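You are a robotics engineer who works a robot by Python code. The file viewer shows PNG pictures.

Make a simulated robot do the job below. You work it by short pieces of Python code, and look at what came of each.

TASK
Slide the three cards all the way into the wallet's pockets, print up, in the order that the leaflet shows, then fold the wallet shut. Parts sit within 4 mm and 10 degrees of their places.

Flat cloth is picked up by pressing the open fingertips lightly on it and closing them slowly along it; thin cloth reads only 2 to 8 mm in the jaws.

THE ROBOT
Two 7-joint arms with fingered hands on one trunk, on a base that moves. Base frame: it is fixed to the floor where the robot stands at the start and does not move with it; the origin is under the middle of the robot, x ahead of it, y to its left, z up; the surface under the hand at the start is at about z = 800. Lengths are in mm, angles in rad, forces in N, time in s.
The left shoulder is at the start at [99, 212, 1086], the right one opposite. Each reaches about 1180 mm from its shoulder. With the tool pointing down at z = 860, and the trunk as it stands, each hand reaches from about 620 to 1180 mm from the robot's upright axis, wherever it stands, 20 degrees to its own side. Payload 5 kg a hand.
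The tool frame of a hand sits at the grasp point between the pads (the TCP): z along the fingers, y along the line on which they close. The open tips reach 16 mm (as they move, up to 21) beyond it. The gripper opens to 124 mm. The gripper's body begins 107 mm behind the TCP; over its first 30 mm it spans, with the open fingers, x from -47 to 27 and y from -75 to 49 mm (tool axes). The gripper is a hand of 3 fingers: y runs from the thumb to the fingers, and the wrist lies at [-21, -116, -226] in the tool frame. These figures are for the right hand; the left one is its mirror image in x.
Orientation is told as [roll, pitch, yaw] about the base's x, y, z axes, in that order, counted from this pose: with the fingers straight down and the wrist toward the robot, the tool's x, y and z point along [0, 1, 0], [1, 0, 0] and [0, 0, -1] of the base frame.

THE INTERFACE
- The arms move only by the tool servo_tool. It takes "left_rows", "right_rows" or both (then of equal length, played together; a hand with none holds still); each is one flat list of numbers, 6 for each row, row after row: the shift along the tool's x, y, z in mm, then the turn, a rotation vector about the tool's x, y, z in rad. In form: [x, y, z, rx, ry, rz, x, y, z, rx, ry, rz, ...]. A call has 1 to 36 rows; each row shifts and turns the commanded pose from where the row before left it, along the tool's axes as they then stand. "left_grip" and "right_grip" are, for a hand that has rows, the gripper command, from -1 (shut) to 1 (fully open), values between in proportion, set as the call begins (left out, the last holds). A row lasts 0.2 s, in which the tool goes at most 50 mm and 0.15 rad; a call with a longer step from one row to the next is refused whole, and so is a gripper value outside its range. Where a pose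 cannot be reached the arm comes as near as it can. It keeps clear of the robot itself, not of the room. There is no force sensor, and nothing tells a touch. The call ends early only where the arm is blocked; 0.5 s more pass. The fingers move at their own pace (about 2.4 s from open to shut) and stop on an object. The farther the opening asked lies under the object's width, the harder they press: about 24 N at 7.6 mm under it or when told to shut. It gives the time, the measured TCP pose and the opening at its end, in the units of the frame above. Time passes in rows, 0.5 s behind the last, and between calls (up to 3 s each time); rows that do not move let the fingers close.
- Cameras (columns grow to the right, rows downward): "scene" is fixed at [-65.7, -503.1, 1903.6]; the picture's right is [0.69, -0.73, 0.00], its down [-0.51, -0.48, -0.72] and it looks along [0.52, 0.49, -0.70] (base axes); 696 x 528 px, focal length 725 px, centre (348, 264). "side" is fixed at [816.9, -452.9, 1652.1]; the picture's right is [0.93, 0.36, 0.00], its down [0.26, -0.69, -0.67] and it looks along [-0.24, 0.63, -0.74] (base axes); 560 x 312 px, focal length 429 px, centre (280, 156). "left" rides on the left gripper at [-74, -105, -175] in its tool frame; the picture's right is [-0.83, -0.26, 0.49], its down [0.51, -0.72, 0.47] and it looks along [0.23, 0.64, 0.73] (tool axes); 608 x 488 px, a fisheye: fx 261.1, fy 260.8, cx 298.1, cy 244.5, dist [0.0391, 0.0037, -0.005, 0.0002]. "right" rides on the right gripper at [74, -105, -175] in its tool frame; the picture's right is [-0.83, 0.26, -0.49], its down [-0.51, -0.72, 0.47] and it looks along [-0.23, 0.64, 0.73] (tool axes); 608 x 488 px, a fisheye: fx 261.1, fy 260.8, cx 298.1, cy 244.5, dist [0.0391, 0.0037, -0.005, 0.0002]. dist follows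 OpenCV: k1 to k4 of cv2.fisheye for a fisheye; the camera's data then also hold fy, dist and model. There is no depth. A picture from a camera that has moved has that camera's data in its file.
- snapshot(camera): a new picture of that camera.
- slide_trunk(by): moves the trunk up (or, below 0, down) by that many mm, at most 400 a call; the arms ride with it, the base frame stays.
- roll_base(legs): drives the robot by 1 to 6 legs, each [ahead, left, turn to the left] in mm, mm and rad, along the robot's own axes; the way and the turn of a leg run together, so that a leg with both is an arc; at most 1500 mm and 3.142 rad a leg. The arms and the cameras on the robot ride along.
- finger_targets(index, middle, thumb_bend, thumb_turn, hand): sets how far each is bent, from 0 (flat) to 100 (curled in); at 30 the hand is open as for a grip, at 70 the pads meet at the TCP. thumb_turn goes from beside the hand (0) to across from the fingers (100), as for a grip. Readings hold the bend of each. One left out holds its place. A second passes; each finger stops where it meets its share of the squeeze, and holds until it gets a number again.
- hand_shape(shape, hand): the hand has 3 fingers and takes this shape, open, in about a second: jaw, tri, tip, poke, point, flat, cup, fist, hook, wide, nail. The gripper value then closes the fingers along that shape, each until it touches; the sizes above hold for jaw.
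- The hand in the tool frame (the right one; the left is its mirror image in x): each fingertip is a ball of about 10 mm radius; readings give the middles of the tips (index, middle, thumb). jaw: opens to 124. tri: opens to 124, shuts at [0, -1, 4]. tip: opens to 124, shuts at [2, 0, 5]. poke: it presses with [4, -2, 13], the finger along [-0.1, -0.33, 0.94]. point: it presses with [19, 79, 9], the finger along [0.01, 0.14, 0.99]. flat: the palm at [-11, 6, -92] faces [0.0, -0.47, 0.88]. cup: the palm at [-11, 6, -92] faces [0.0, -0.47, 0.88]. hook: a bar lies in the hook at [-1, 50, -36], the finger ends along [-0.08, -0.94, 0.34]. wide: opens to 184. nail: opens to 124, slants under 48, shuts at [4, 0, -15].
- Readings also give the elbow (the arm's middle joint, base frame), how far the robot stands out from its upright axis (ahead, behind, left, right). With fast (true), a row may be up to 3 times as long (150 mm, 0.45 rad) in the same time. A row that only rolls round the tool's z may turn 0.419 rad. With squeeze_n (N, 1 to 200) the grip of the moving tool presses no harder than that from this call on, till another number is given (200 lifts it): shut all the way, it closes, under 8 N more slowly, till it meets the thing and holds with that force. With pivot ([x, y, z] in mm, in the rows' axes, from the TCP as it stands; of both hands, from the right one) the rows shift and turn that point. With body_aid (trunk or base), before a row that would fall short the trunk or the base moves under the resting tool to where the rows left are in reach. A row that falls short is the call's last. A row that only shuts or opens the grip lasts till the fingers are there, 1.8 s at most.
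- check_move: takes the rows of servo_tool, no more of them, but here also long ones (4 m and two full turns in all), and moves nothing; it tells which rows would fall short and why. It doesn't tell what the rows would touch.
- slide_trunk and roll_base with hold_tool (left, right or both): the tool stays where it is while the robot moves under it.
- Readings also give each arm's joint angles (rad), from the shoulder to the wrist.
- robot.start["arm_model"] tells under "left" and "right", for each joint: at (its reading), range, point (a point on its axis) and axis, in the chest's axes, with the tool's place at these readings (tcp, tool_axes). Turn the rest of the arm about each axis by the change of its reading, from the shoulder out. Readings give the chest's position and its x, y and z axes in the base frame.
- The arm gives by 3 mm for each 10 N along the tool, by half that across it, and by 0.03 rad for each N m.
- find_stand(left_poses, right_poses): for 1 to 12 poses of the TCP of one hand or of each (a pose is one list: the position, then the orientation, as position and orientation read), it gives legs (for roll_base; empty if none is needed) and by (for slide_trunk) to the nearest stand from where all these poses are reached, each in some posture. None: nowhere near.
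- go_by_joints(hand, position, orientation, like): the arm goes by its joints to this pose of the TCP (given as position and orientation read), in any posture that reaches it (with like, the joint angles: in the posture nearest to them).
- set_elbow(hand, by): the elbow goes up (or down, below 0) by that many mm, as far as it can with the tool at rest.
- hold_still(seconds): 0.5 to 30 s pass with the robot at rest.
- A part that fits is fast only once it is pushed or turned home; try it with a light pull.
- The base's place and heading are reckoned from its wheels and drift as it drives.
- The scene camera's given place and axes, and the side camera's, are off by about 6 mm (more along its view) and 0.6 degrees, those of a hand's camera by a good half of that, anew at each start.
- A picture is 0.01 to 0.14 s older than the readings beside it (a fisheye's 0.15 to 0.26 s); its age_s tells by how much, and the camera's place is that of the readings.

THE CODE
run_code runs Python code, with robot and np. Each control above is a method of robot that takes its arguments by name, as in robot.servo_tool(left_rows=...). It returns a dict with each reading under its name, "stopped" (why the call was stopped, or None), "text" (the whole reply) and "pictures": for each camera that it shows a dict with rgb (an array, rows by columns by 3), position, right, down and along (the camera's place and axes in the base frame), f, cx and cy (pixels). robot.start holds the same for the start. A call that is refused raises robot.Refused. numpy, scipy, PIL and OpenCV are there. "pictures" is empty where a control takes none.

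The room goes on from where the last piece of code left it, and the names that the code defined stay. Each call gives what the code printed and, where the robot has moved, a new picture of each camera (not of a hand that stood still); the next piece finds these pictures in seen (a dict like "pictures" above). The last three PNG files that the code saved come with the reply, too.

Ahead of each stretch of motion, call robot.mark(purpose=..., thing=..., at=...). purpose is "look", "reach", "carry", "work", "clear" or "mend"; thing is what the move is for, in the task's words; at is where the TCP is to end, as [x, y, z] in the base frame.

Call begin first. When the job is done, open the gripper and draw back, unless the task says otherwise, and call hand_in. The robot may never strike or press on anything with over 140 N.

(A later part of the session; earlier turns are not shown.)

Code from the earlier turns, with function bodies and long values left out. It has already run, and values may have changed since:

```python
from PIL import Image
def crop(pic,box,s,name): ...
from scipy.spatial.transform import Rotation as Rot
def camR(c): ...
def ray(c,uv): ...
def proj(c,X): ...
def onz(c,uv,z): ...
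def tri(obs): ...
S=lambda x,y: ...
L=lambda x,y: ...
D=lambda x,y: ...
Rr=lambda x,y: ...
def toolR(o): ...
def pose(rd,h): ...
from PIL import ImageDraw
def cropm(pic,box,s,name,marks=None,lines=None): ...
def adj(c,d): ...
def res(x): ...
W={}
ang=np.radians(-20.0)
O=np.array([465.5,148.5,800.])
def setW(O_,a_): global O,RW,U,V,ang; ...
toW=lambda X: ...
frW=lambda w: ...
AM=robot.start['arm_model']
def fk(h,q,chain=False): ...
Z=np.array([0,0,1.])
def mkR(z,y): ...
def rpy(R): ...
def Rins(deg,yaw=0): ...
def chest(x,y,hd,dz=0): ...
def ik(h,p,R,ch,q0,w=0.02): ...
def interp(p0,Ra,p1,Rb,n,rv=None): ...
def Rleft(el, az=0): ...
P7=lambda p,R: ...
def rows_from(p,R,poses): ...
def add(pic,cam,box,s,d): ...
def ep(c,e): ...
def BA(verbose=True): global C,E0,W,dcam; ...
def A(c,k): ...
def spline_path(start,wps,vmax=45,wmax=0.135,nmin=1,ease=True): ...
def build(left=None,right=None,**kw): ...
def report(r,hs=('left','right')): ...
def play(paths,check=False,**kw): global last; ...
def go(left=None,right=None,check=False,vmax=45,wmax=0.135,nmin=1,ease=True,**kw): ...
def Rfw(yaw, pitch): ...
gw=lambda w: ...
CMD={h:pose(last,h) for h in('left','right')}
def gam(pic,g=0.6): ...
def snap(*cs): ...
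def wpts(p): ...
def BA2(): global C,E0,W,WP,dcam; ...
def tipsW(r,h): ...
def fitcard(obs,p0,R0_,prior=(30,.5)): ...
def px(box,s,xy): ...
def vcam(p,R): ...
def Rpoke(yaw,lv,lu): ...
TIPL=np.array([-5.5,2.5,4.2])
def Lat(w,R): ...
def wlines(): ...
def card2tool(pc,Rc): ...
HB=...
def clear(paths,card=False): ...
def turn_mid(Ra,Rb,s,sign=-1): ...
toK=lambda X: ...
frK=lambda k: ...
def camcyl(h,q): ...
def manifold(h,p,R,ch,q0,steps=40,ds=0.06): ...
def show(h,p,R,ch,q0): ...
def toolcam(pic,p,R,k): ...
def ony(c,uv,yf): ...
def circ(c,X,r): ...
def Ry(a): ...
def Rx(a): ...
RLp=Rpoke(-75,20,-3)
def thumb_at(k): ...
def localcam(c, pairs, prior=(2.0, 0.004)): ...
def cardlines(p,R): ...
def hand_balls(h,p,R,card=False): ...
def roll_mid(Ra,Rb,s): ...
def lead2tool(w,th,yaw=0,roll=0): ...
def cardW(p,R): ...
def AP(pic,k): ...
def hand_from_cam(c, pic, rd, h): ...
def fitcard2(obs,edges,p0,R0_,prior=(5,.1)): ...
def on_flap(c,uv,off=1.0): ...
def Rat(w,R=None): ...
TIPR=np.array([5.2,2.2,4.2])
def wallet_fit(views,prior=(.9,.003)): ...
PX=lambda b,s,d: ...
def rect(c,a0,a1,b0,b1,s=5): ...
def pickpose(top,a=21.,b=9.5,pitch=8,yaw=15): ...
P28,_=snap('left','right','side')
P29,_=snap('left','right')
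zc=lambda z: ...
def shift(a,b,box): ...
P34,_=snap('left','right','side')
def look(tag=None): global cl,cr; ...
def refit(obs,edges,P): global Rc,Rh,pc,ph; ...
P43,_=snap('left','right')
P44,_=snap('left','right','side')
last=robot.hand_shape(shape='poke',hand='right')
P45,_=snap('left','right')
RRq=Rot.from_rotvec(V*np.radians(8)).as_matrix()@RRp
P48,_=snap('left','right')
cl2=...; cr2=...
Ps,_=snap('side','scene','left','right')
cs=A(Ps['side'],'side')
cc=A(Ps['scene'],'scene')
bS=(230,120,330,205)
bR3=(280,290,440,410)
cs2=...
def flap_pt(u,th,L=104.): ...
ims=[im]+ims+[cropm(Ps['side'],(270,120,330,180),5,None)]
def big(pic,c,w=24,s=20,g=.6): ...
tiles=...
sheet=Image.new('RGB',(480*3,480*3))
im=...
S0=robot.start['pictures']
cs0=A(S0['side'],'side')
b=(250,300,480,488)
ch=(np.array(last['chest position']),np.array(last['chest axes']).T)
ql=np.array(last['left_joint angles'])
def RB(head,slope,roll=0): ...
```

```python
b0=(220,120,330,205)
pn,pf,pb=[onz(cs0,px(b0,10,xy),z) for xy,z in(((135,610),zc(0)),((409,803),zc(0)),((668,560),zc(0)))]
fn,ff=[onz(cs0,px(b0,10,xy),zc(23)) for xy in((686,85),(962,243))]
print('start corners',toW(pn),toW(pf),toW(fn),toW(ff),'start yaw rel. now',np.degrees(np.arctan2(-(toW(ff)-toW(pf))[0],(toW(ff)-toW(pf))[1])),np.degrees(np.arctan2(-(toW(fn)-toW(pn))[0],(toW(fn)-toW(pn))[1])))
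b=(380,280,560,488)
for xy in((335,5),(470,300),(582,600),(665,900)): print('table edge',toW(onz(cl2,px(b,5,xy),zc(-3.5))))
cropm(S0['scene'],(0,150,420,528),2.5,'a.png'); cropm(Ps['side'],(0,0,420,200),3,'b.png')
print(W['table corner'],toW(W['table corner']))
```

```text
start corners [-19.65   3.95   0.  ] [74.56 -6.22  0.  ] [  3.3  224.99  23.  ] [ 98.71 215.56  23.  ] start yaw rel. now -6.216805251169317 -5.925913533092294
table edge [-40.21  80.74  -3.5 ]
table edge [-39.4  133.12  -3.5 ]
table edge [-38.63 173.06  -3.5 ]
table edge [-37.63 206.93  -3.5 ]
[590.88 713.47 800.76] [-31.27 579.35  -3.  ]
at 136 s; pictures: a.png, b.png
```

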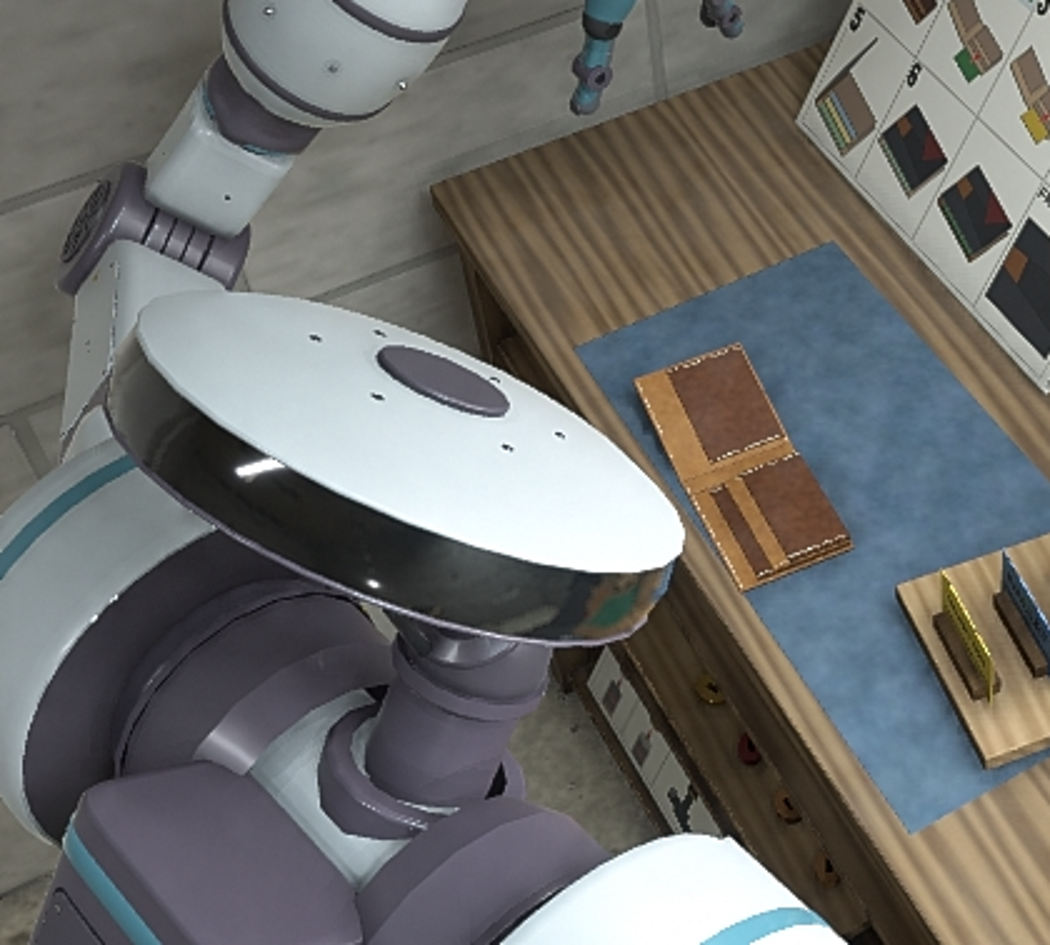

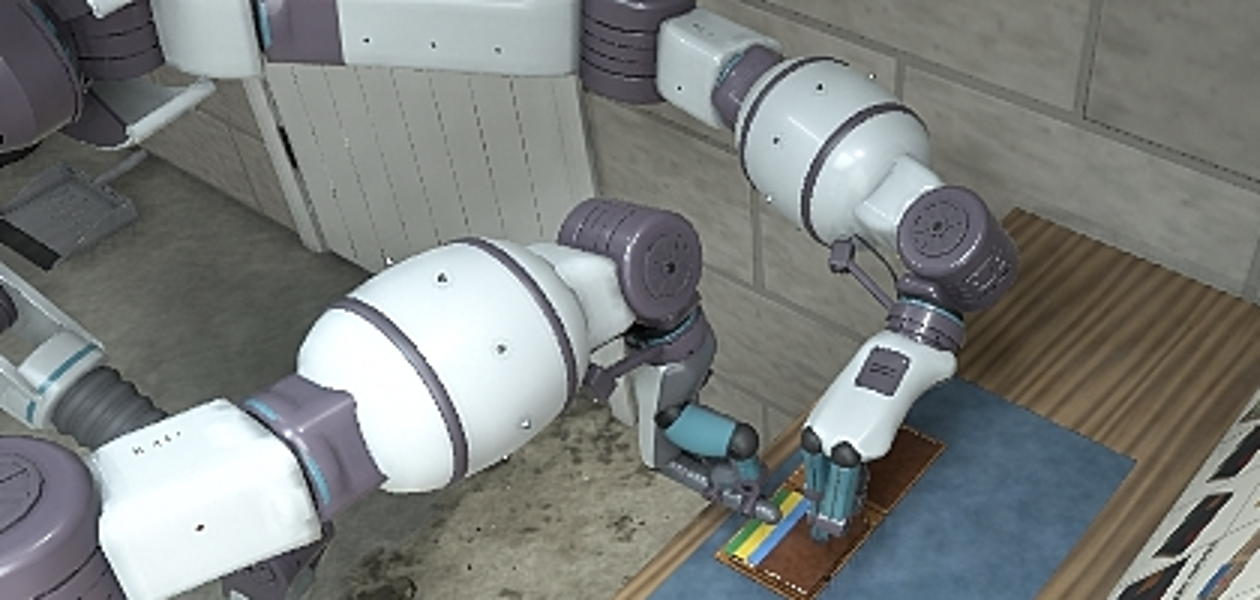

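```python
for xy in((190,170),(345,252),(383,265),(685,400)): X=onz(cs,np.array(xy)/3,0); print('side',X.round(),toW(X).round())
for xy in((0,470),(110,435),(215,405)): X=onz(cc,np.array(xy,float),0); print('scene',X.round(),toW(X).round())
print('elbow now',toW(np.array(last['left_elbow'])), 'stands out',last['stands out'])
for head,slope,roll in((-25,30,0),(-40,30,10),(-50,30,20),(-35,38,20)):
    R=RB(head,slope,roll); p,_=Lat([-48,195,-12],R); d=R@np.array([.1,-.33,.94])@RW
    print((head,slope,roll),'link',d.round(2))
    m=manifold('left',p,R,ch,ql)
    for t in m[::max(1,len(m)//7)]+m[-1:]: print('   ',t[1],t[2].round(2),t[3].round(),toW(t[3]).round())
```

```text
side [-1383.  1293.     0.] [-2086.   682.  -804.]
side [-885. 1168.    0.] [-1573.   676.  -804.]
side [-787. 1160.    0.] [-1475.   691.  -804.]
side [ -40. 1021.    0.] [-716.  730. -804.]
scene [  36. 1042.    0.] [-648.  769. -804.]
scene [328. 909.   0.] [-333.  708. -804.]
scene [621. 763.   0.] [ -14.  634. -804.]
elbow now [-353.5   352.4   205.84] stands out [948.0, 297.0, 577.0, 352.0]
(-25, 30, 0) link [ 0.92 -0.07 -0.38]
    (74, 79) [ 1.07  0.28  0.34  1.71  1.4  -1.88 -2.22] [ 55. 451. 690.] [-491.  198. -114.]
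    (66, 86) [ 1.01  0.53  0.13  1.71  1.62 -1.61 -2.2 ] [ 24. 553. 718.] [-545.  291.  -85.]
    (49, 96) [ 1.    0.77 -0.1   1.71  1.83 -1.35 -2.24] [  7. 642. 779.] [-583.  373.  -25.]
    (29, 104) [ 1.08  0.99 -0.37  1.71  2.05 -1.13 -2.33] [  4. 703. 854.] [-600.  432.   51.]
    (10, 108) [ 1.26  1.13 -0.68  1.71  2.26 -0.97 -2.45] [ 10. 735. 923.] [-601.  464.  119.]
    (-4, 108) [ 1.49  1.22 -1.02  1.71  2.43 -0.88 -2.56] [ 19. 748. 975.] [-596.  479.  171.]
    (-12, 108) [ 1.69  1.25 -1.27  1.71  2.55 -0.83 -2.64] [  25.  752. 1006.] [-590.  484.  203.]
    (-22, 106) [ 1.97  1.26 -1.61  1.71  2.7  -0.79 -2.76] [  35.  752. 1044.] [-581.  487.  240.]
    (-27, 105) [ 2.1   1.25 -1.78  1.71  2.78 -0.77 -2.82] [  40.  751. 1062.] [-575.  487.  258.]
(-40, 30, 10) link [ 0.88 -0.34 -0.34]
    (54, 94) [ 1.15  0.53  0.06  1.56  1.65 -1.89 -2.48] [ 75. 546. 747.] [-494.  295.  -57.]
    (45, 99) [ 1.16  0.7  -0.13  1.56  1.81 -1.71 -2.51] [ 62. 609. 786.] [-521.  354.  -18.]
    (32, 103) [ 1.21  0.85 -0.34  1.56  1.98 -1.54 -2.57] [ 55. 659. 836.] [-539.  401.   32.]
    (19, 107) [ 1.32  0.98 -0.58  1.56  2.13 -1.41 -2.64] [ 55. 693. 887.] [-548.  434.   84.]
    (7, 108) [ 1.46  1.07 -0.84  1.56  2.26 -1.3  -2.71] [ 58. 713. 935.] [-549.  454.  131.]
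    (0, 108) [ 1.58  1.11 -1.01  1.56  2.34 -1.25 -2.76] [ 61. 721. 963.] [-548.  463.  159.]
    (-10, 108) [ 1.77  1.15 -1.28  1.56  2.46 -1.19 -2.84] [  67.  727. 1000.] [-544.  470.  197.]
    (-19, 107) [ 1.96  1.16 -1.54  1.56  2.57 -1.14 -2.91] [  74.  729. 1035.] [-537.  473.  231.]
    (-19, 107) [ 1.96  1.16 -1.54  1.56  2.57 -1.14 -2.91] [  74.  729. 1035.] [-537.  473.  231.]
(-50, 30, 20) link [ 0.8  -0.53 -0.29]
    (31, 104) [ 1.25  0.66 -0.17  1.48  1.74 -1.92 -2.75] [ 95. 589. 797.] [-485.  342.   -7.]
    (28, 105) [ 1.27  0.71 -0.24  1.48  1.8  -1.86 -2.76] [ 92. 607. 811.] [-492.  359.    7.]
    (24, 106) [ 1.29  0.76 -0.31  1.48  1.85 -1.81 -2.78] [ 89. 624. 827.] [-498.  375.   23.]
    (20, 106) [ 1.31  0.81 -0.39  1.48  1.91 -1.75 -2.79] [ 88. 638. 843.] [-503.  389.   39.]
    (17, 107) [ 1.34  0.85 -0.47  1.48  1.96 -1.71 -2.81] [ 87. 652. 859.] [-507.  401.   56.]
    (13, 108) [ 1.37  0.89 -0.55  1.48  2.   -1.66 -2.83] [ 86. 663. 876.] [-510.  412.   72.]
    (13, 108) [ 1.37  0.89 -0.55  1.48  2.   -1.66 -2.83] [ 86. 663. 876.] [-510.  412.   72.]
    (8, 108) [ 1.41  0.93 -0.63  1.48  2.05 -1.62 -2.85] [ 86. 673. 892.] [-513.  422.   89.]
    (5, 108) [ 1.46  0.96 -0.72  1.48  2.1  -1.58 -2.87] [ 86. 681. 909.] [-514.  430.  105.]
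    (1, 108) [ 1.51  0.99 -0.8   1.48  2.14 -1.54 -2.9 ] [ 87. 688. 924.] [-515.  437.  121.]
    (-3, 108) [ 1.56  1.01 -0.89  1.48  2.18 -1.51 -2.92] [ 88. 694. 940.] [-516.  443.  136.]
    (-3, 108) [ 1.56  1.01 -0.89  1.48  2.18 -1.51 -2.92] [ 88. 694. 940.] [-516.  443.  136.]
(-35, 38, 20) link [ 0.87 -0.27 -0.42]
    (57, 92) [ 1.19  0.57 -0.04  1.62  1.54 -1.91 -2.45] [ 85. 561. 766.] [-487.  312.  -38.]
    (50, 96) [ 1.22  0.74 -0.23  1.62  1.7  -1.72 -2.45] [ 75. 621. 810.] [-512.  369.    6.]
    (40, 101) [ 1.3   0.89 -0.45  1.62  1.85 -1.56 -2.49] [ 70. 667. 863.] [-527.  413.   59.]
    (28, 105) [ 1.43  1.01 -0.7   1.62  1.98 -1.42 -2.54] [ 69. 697. 915.] [-534.  441.  111.]
    (18, 107) [ 1.59  1.08 -0.96  1.62  2.1  -1.31 -2.6 ] [ 72. 714. 962.] [-536.  458.  158.]
    (8, 108) [ 1.78  1.13 -1.22  1.62  2.21 -1.22 -2.65] [  76.  722. 1002.] [-534.  467.  199.]
    (2, 108) [ 1.91  1.14 -1.4   1.62  2.28 -1.18 -2.7 ] [  79.  724. 1027.] [-531.  470.  223.]
    (-7, 108) [ 2.11  1.15 -1.67  1.62  2.38 -1.11 -2.76] [  85.  724. 1063.] [-526.  472.  259.]
    (-17, 107) [ 2.31  1.13 -1.93  1.62  2.5  -1.05 -2.84] [  91.  720. 1099.] [-518.  469.  295.]
    (-23, 106) [ 2.43  1.1  -2.1   1.62  2.59 -1.02 -2.9 ] [  97.  715. 1124.] [-512.  465.  320.]
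at 136 s; pictures: none, as the robot has not moved
```

```python
RLb=RB(-20,33,10); print(RLb@np.array([.1,-.33,.94])@RW, TIPL)
from scipy.spatial.transform import Slerp
sl=lambda Ra,Rb,s:Slerp([0,1],Rot.from_matrix([Ra,Rb]))(s).as_matrix()
l0=toW(CMD['left'][0]+RLp@TIPL); r0=toW(CMD['right'][0]+RRq@TIPR); print(l0,r0)
G=np.array([20,196.])
wl=[Lat(l0+[0,0,9],RLp),Lat([52,120,42],sl(RLp,RLb,.42)),Lat([24,188,28],sl(RLp,RLb,.93)),Lat([*G,17],RLb),Lat([*G,11],RLb)]
wr=[Rat(r0+[-3,0,6],RRq),Rat([34,34,32],RRq),Rat([49,17,29],RRq),Rat([50,16,23],RRq)]
pa=build(wl,wr,vmax=30,wmax=0.13)
pa['left']+=[Lat([*G,8.3],RLb),Lat([*G,6.2],RLb)]; pa['right']+=[Rat([50,16,20.5],RRq),Rat([50,16,18.9],RRq)]
clear(pa); play(pa,check=True)
print(np.c_[HB[:,:3],toW(hand_balls('left',*pa['left'][-1])[0]),HB[:,3]].round())
```

```text
[ 0.93 -0.01 -0.38] [-5.5  2.5  4.2]
[69.65 52.92 19.6 ] [24.02 49.74 16.2 ]
hand-hand, left low, right low, over cards [(31, 17, 0, None), (31, 22, 4, None), (25, 28, 9, None), (32, 31, 12, None), (37, 33, 14, None), (47, 33, 15, None), (62, 32, 14, None), (81, 30, 14, None), (94, 27, 13, None), (106, 23, 11, None), (114, 14, 7, None), (113, 5, 6, None), (113, 3, 3, None), (113, 1, 2, None)]
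14 every row is in reach
left fingertips at the last pose, as now bent (base frame): [[555.0, 332.0, 811.0], [522.0, 356.0, 858.0], [519.0, 364.0, 838.0]]
right fingertips at the last pose, as now bent (base frame): [[537.0, 147.0, 824.0], [494.0, 165.0, 867.0], [497.0, 145.0, 861.0]]
[[   0.    0.    5.   24.  196.   11.   10.]
 [   8.   20.  -42.  -25.  194.   27.   12.]
 [ -16.   42.  -35.  -18.  165.   40.   12.]
 [   0.   35.  -95.  -70.  194.   60.   22.]
 [   0.  -25.  -25.   11.  227.   31.   12.]
 [   0.  -45.  -60.   -8.  255.   53.   16.]
 [   0.  -45. -105.  -43.  268.   77.   25.]
 [ -10.  -10. -115.  -62.  236.   86.   30.]
 [ -15.  -50. -150.  -70.  280.  115.   40.]
 [ -21.  -83. -182.  -79.  317.  142.   45.]
 [ -21. -116. -226.  -99.  359.  171.   58.]
 [  74. -105. -175. -106.  367.   63.   22.]
 [  35.  -95. -175.  -93.  345.   94.   10.]]
at 136 s; pictures: scene, side
```

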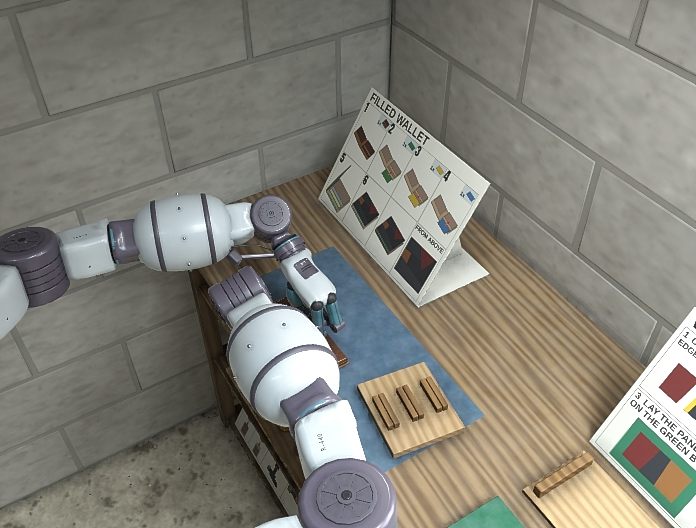

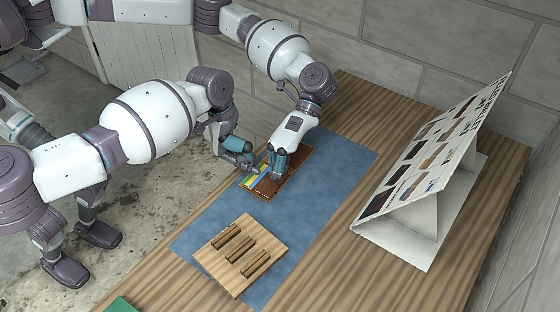

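```python
robot.mark(purpose='reach',thing='wallet flap',at=pa['left'][-1][0].tolist())
r=play(pa); print(r['left_fingertips'][0],r['right_fingertips'][0],r['left_elbow'],toW(tipsW(r,'left')[0]),toW(tipsW(r,'right')[0]))
P49,_=snap('left','right','side','scene')
cropm(P49['side'],(215,110,335,210),9,'a.png'); cropm(gam(P49['left'],.7),(220,200,460,420),5,'b.png'); cropm(gam(P49['right'],.8),(200,200,440,400),5,'c.png')
```

```text
left W [ 22.22 200.68  14.84] err [2.02 3.15 1.45] rot err [ 0.05 -0.41 -0.18] w 0.0 q [ 1.73  1.1  -1.16  1.59  2.24 -0.94 -2.45]
right W [45.71 19.24 23.64] err [-1.73 -1.2  -0.08] rot err [ 0.25 -0.18  0.01] w 0.1 q [ 2.22  0.28 -1.66  1.57 -1.79  1.32  1.36]
[-3.8, 1.1, 3.1] [4.7, 0.8, 4.7] [78.6, 715.4, 984.3] [ 22.54 200.13   9.86] [49.47 15.39 19.67]
at 139 s; pictures: scene, right, left, side, a.png, b.png, c.png
```

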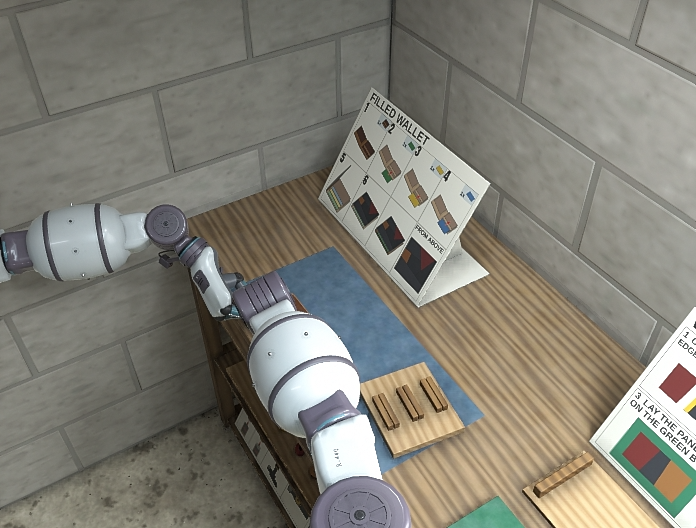

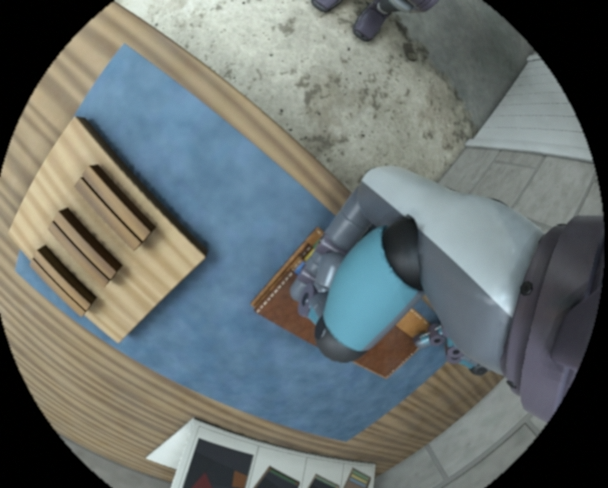

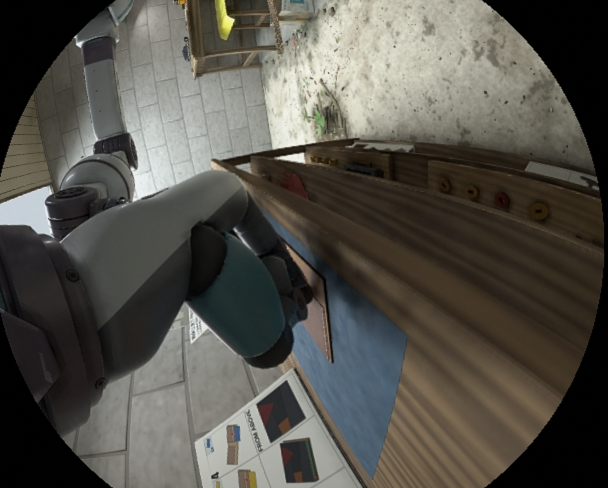

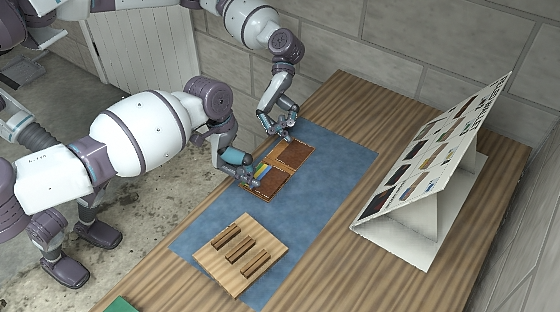

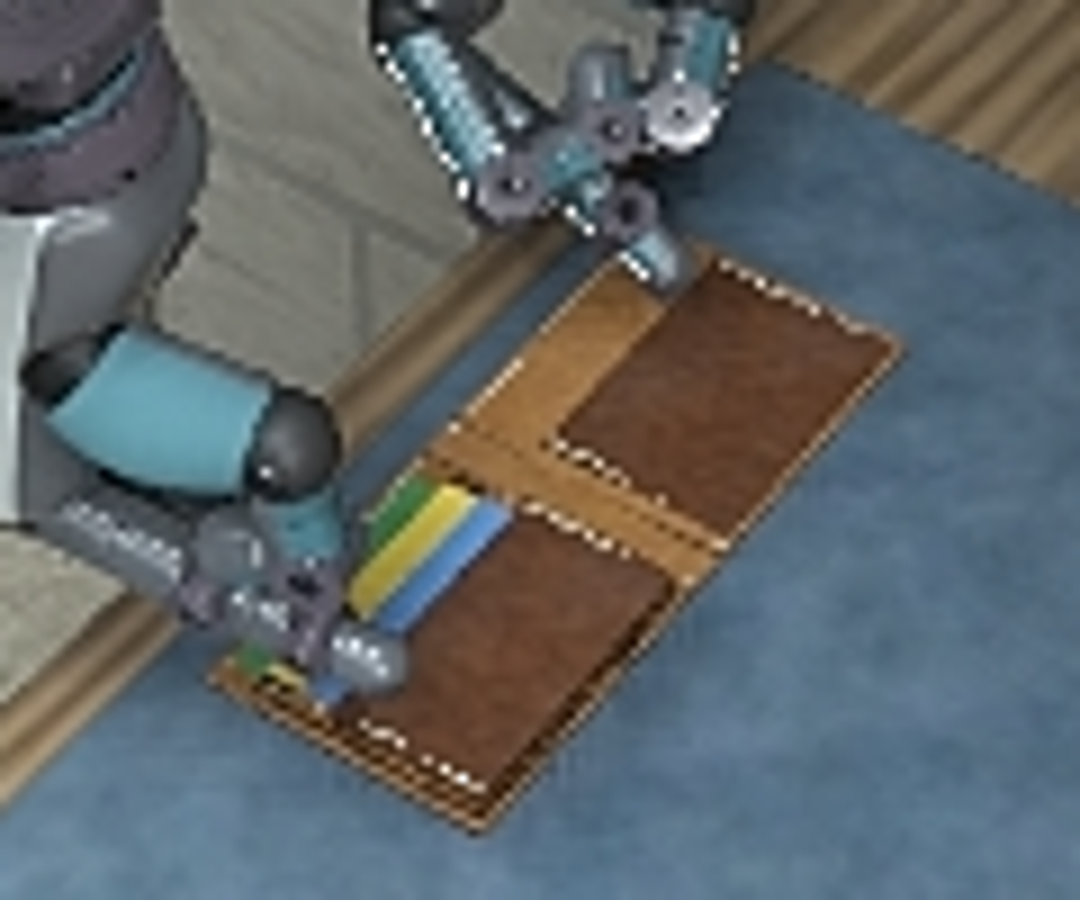

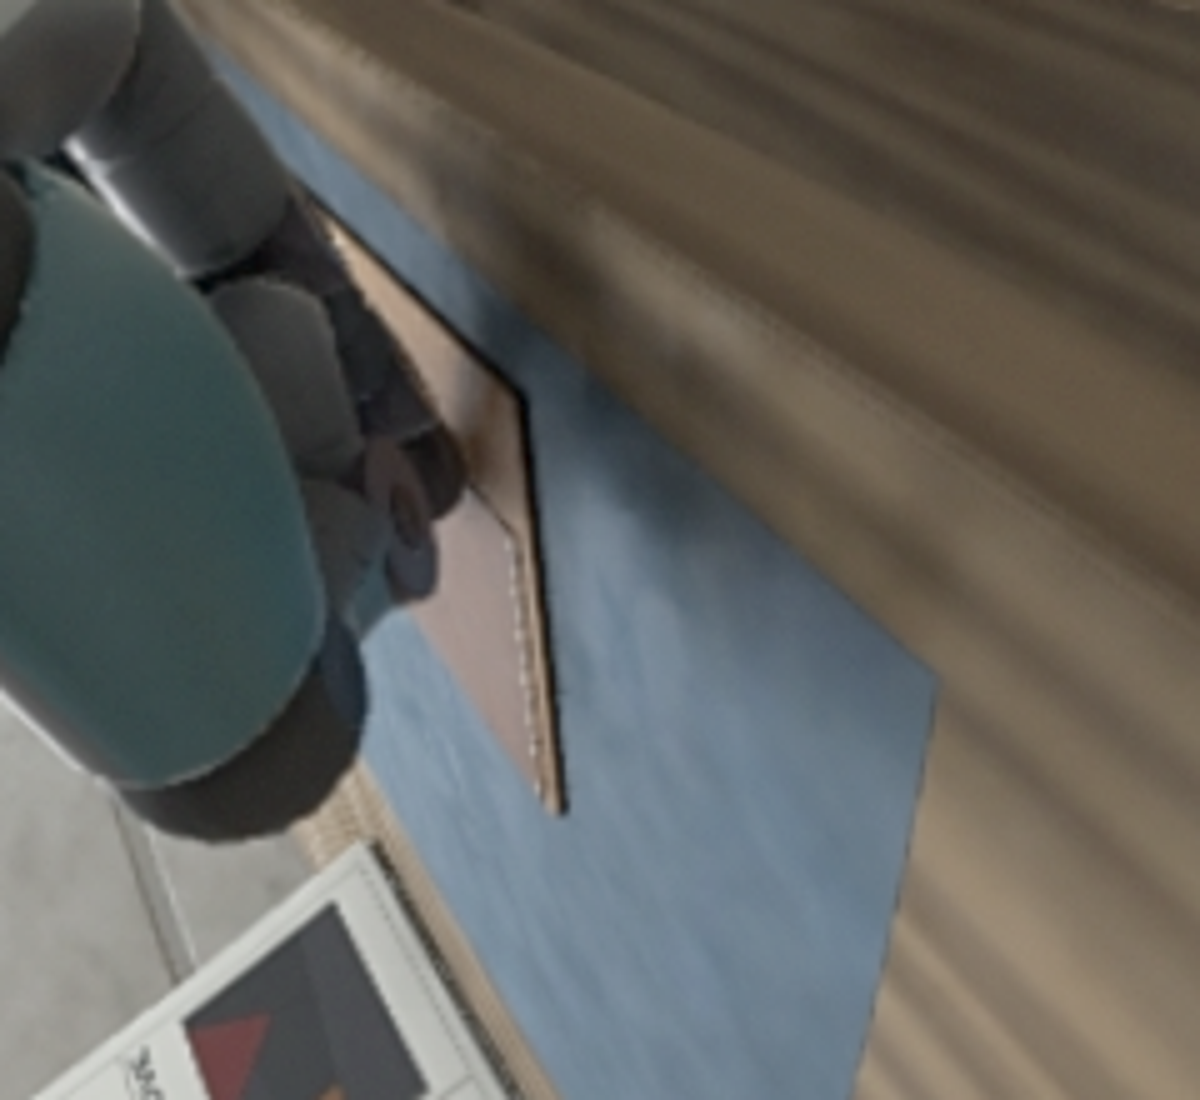

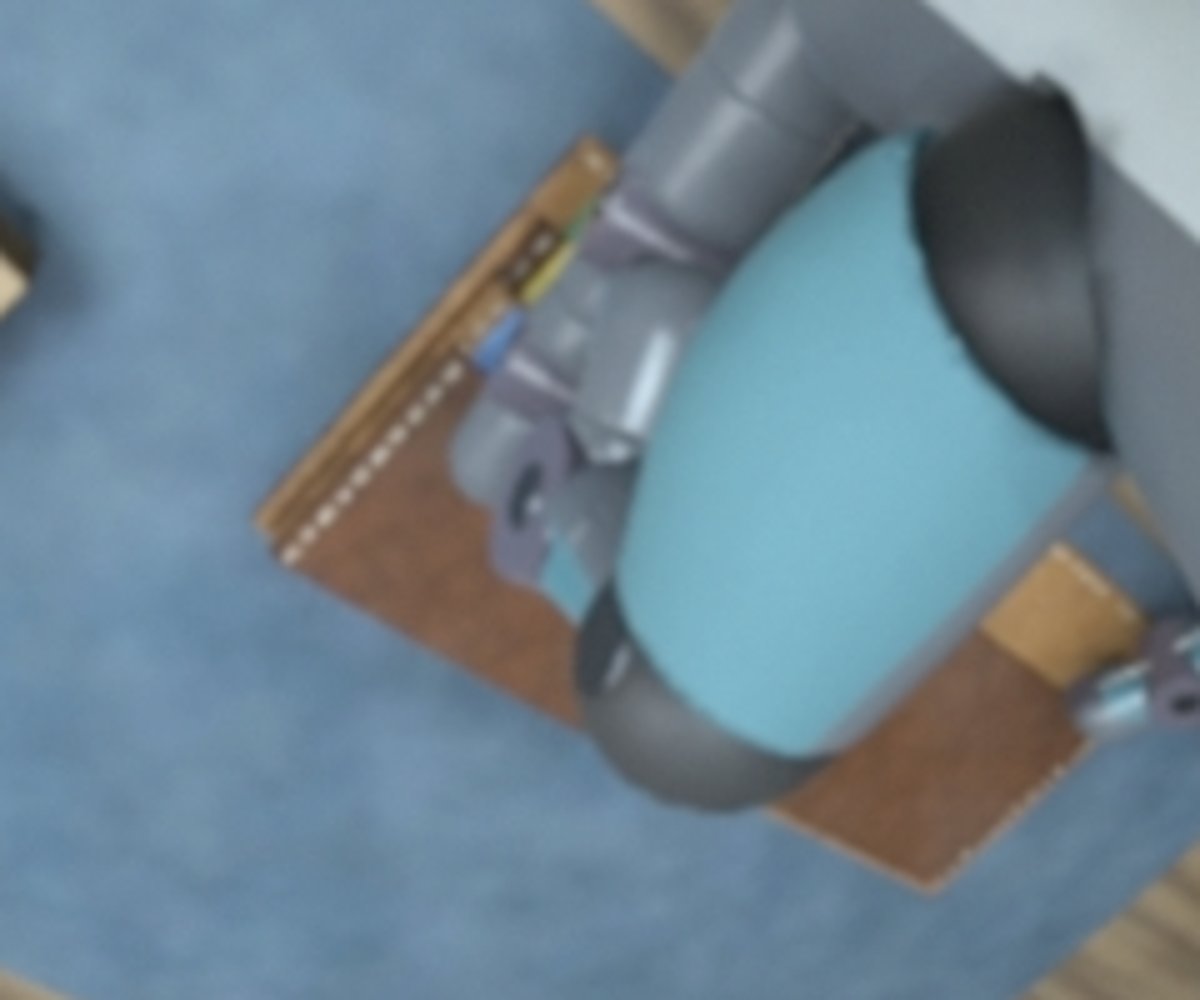

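```python
Pv=np.array([52,17.])
def rot2(x,a): c,s=np.cos(np.radians(a)),np.sin(np.radians(a)); d=np.array(x[:2])-Pv; return Pv+[c*d[0]-s*d[1],s*d[0]+c*d[1]]
als=[0,0.6,1.8,3.5,5.5,7.5,9.5,11.5,13.3,14.7,15.5]
pa={'left':[Lat([*rot2(G,a),5.4],RLb) for a in als]}
robot.mark(purpose='work',thing='wallet flap',at=pa['left'][-1][0].tolist())
r=play(pa); print(r['left_fingertips'][0],toW(tipsW(r,'left')[0]),toW(tipsW(r,'right')[0]))
P50,_=snap('left','right','side','scene')
cropm(P50['side'],(215,110,335,210),9,'a.png'); cropm(gam(P50['left'],.7),(220,200,460,420),5,'b.png'); cropm(gam(P50['right'],.8),(200,200,440,400),5,'c.png')
```

```text
left W [-25.62 186.6   11.94] err [ 0.85  4.13 -0.65] rot err [ 0.04 -0.16 -0.21] w 0.0 q [ 1.69  1.19 -1.16  1.74  2.24 -0.86 -2.41]
[-3.8, 1.1, 3.1] [-25.32 186.05   6.96] [49.72 15.65 19.57]
at 141 s; pictures: scene, left, side, a.png, b.png, c.png
```

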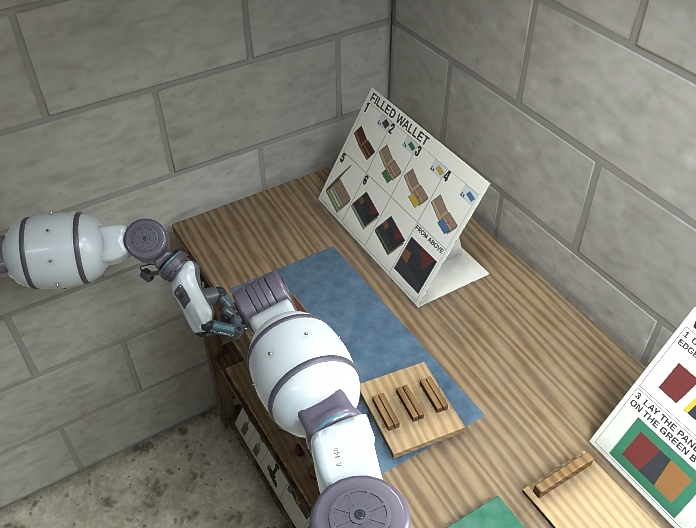

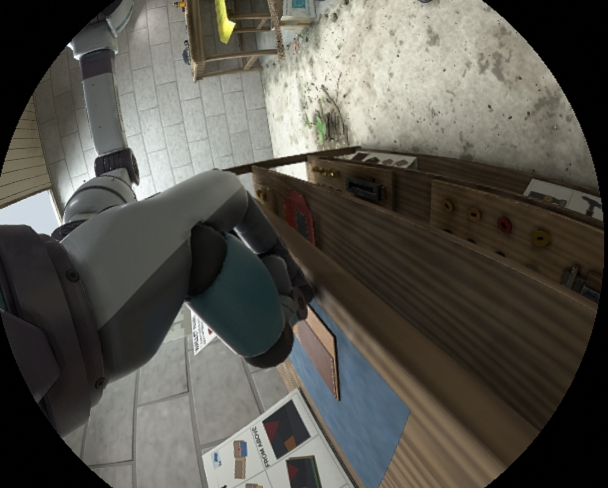

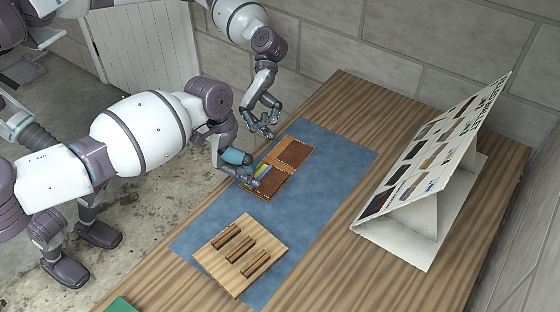

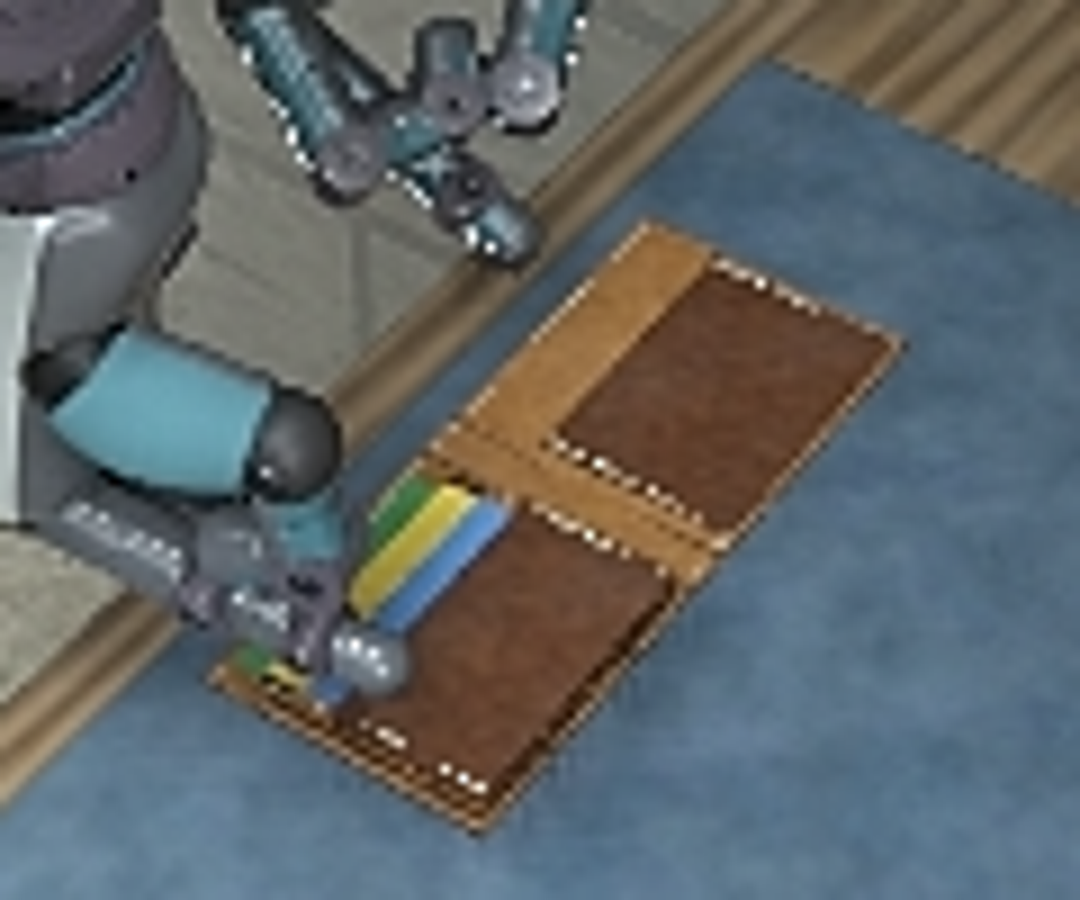

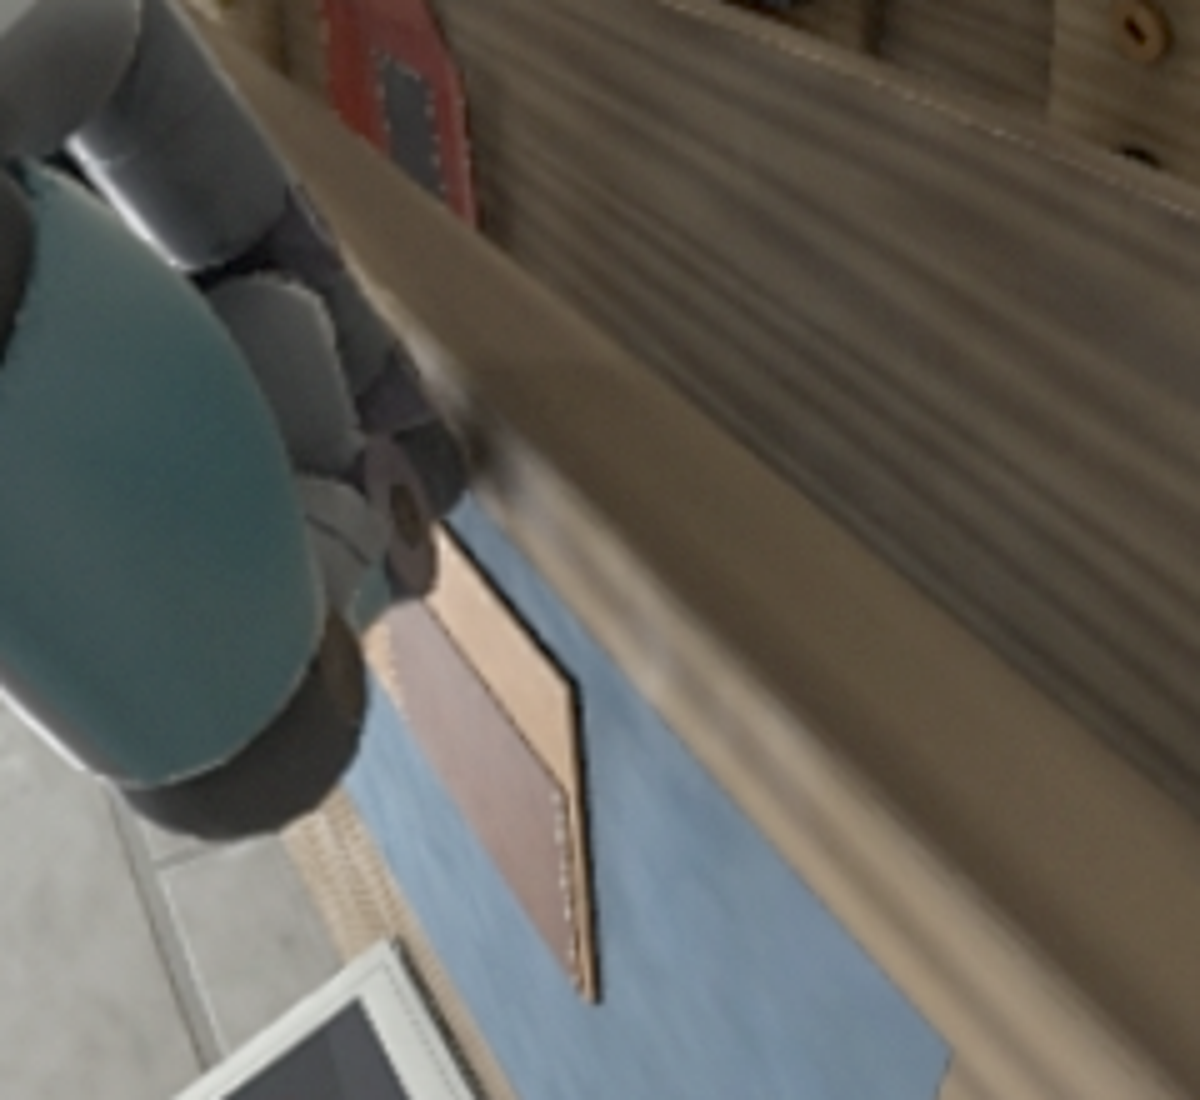

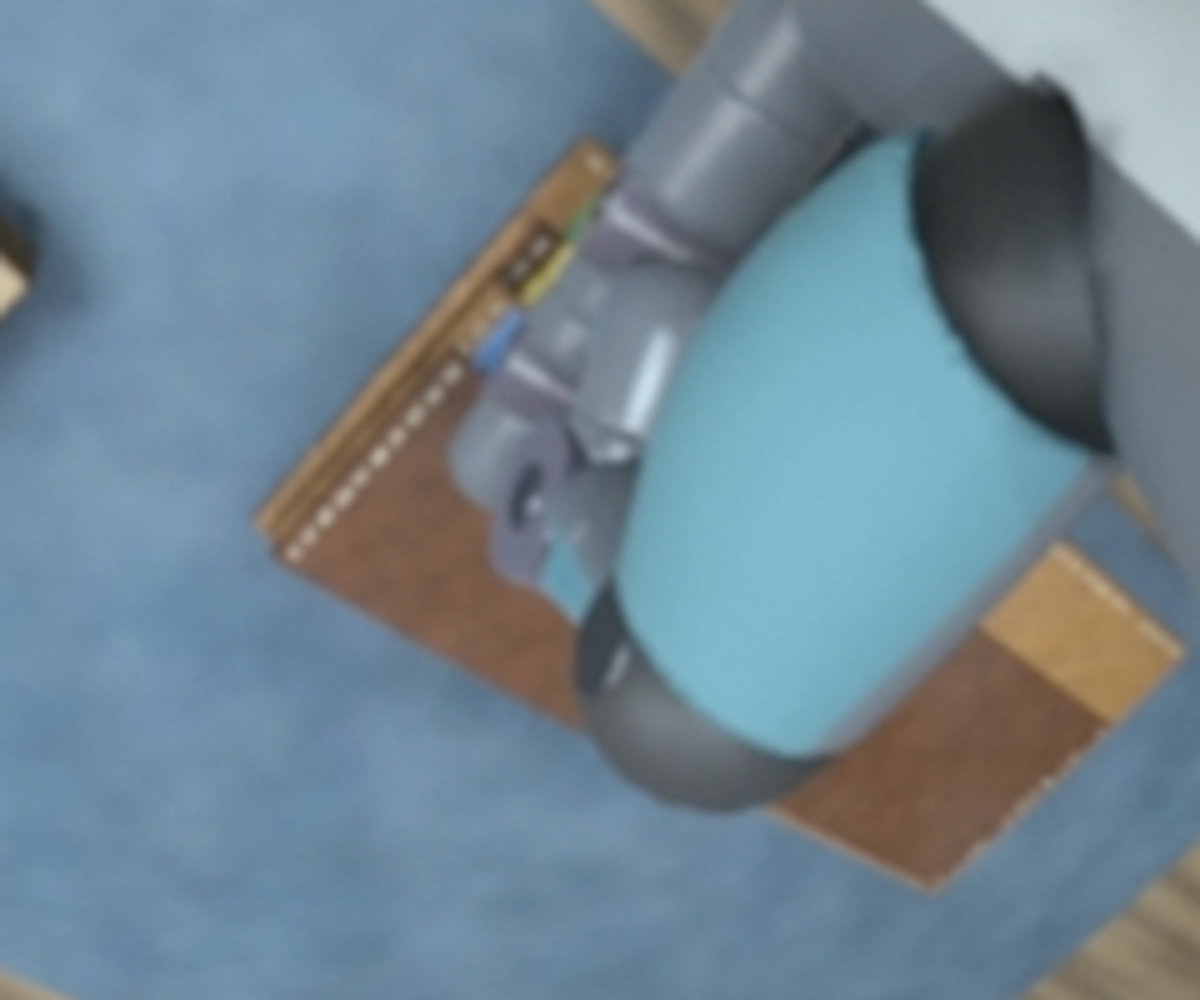

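```python
bB=(220,200,460,420)
cropm(gam(P49['left'],.6),(295,255,345,315),20,'a.png'); cropm(gam(P50['left'],.6),(290,275,350,350),16,'b.png'); cropm(gam(P49['left'],.6),(310,320,350,370),20,'c.png')
c49,c50=A(P49['left'],'left'),A(P50['left'],'left'); print(toW(c49['position']),toW(c50['position']))
cr=A(P50['right'],'right'); bC=(200,200,440,400)
cs=A(P50['side'],'side'); bS2=(215,110,335,210)
cs2=localcam(cs,[(W['base near R'],px(bS2,9,(206,676))),(W['base far R'],px(bS2,9,(484,835))),(W['top pocket far R'],px(bS2,9,(486,795)))])
cr2=localcam(cr,[(W['base near R'],px(bC,5,(590,134))),(W['base far R'],px(bC,5,(252,520))),(W['top pocket far R'],px(bC,5,(272,557)))])
for nm,a,b,c,d in(('near',(520,397),(572,683),(1187,652),(647,217)),('far',(560,812),(594,1000),(932,893),(907,342))):
    X,e=tri([(c49,px(bB,5,a)),(c50,px(bB,5,b)),(cr2,px(bC,5,c)),(cs2,px(bS2,9,d))]); print(nm,toW(X),e)
    X,e=tri([(cr2,px(bC,5,c)),(cs2,px(bS2,9,d))]); print('  right+side',toW(X),e)
    print('  left on z=0',toW(onz(c49,px(bB,5,a),zc(0))),toW(onz(c50,px(bB,5,b),zc(0))))
print('mat corner',toW(onz(c49,px(bB,5,(938,677)),zc(-3.5))),toW(onz(cs2,px(bS2,9,(765,58)),zc(-3.5))),toW(W['mat near L']))
```

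```text
[-103.31  371.5    66.46] [-149.89  355.67   65.06]
nudge [-0.06  0.28 -0.15] [ 0.01  0.04 -0.03] res [ 0.4  0.4 -0.  -0.3 -0.3 -0. ]
nudge [ 0.18  0.88 -0.49] [-0.02  0.03 -0.22] res [-0.2 -0.1 -0.1  0.2  0.7 -0.1]
near [ -0.32 222.16  -0.05] [0.91 1.7  1.18 1.55]
  right+side [  0.38 222.9    0.19] [0.97 0.97]
  left on z=0 [ -1.94 224.37   0.  ] [ -1.35 220.81   0.  ]
far [ 94.81 221.42  -0.19] [1.08 1.55 0.56 1.88]
  right+side [ 95.49 222.99  -0.32] [0.68 0.68]
  left on z=0 [ 90.94 223.94   0.  ] [ 92.69 220.83   0.  ]
mat corner [-10.98 307.33  -3.5 ] [-11.62 310.97  -3.5 ] [-11.59 311.2   -3.98]
at 141 s; pictures: a.png, b.png, c.png
```

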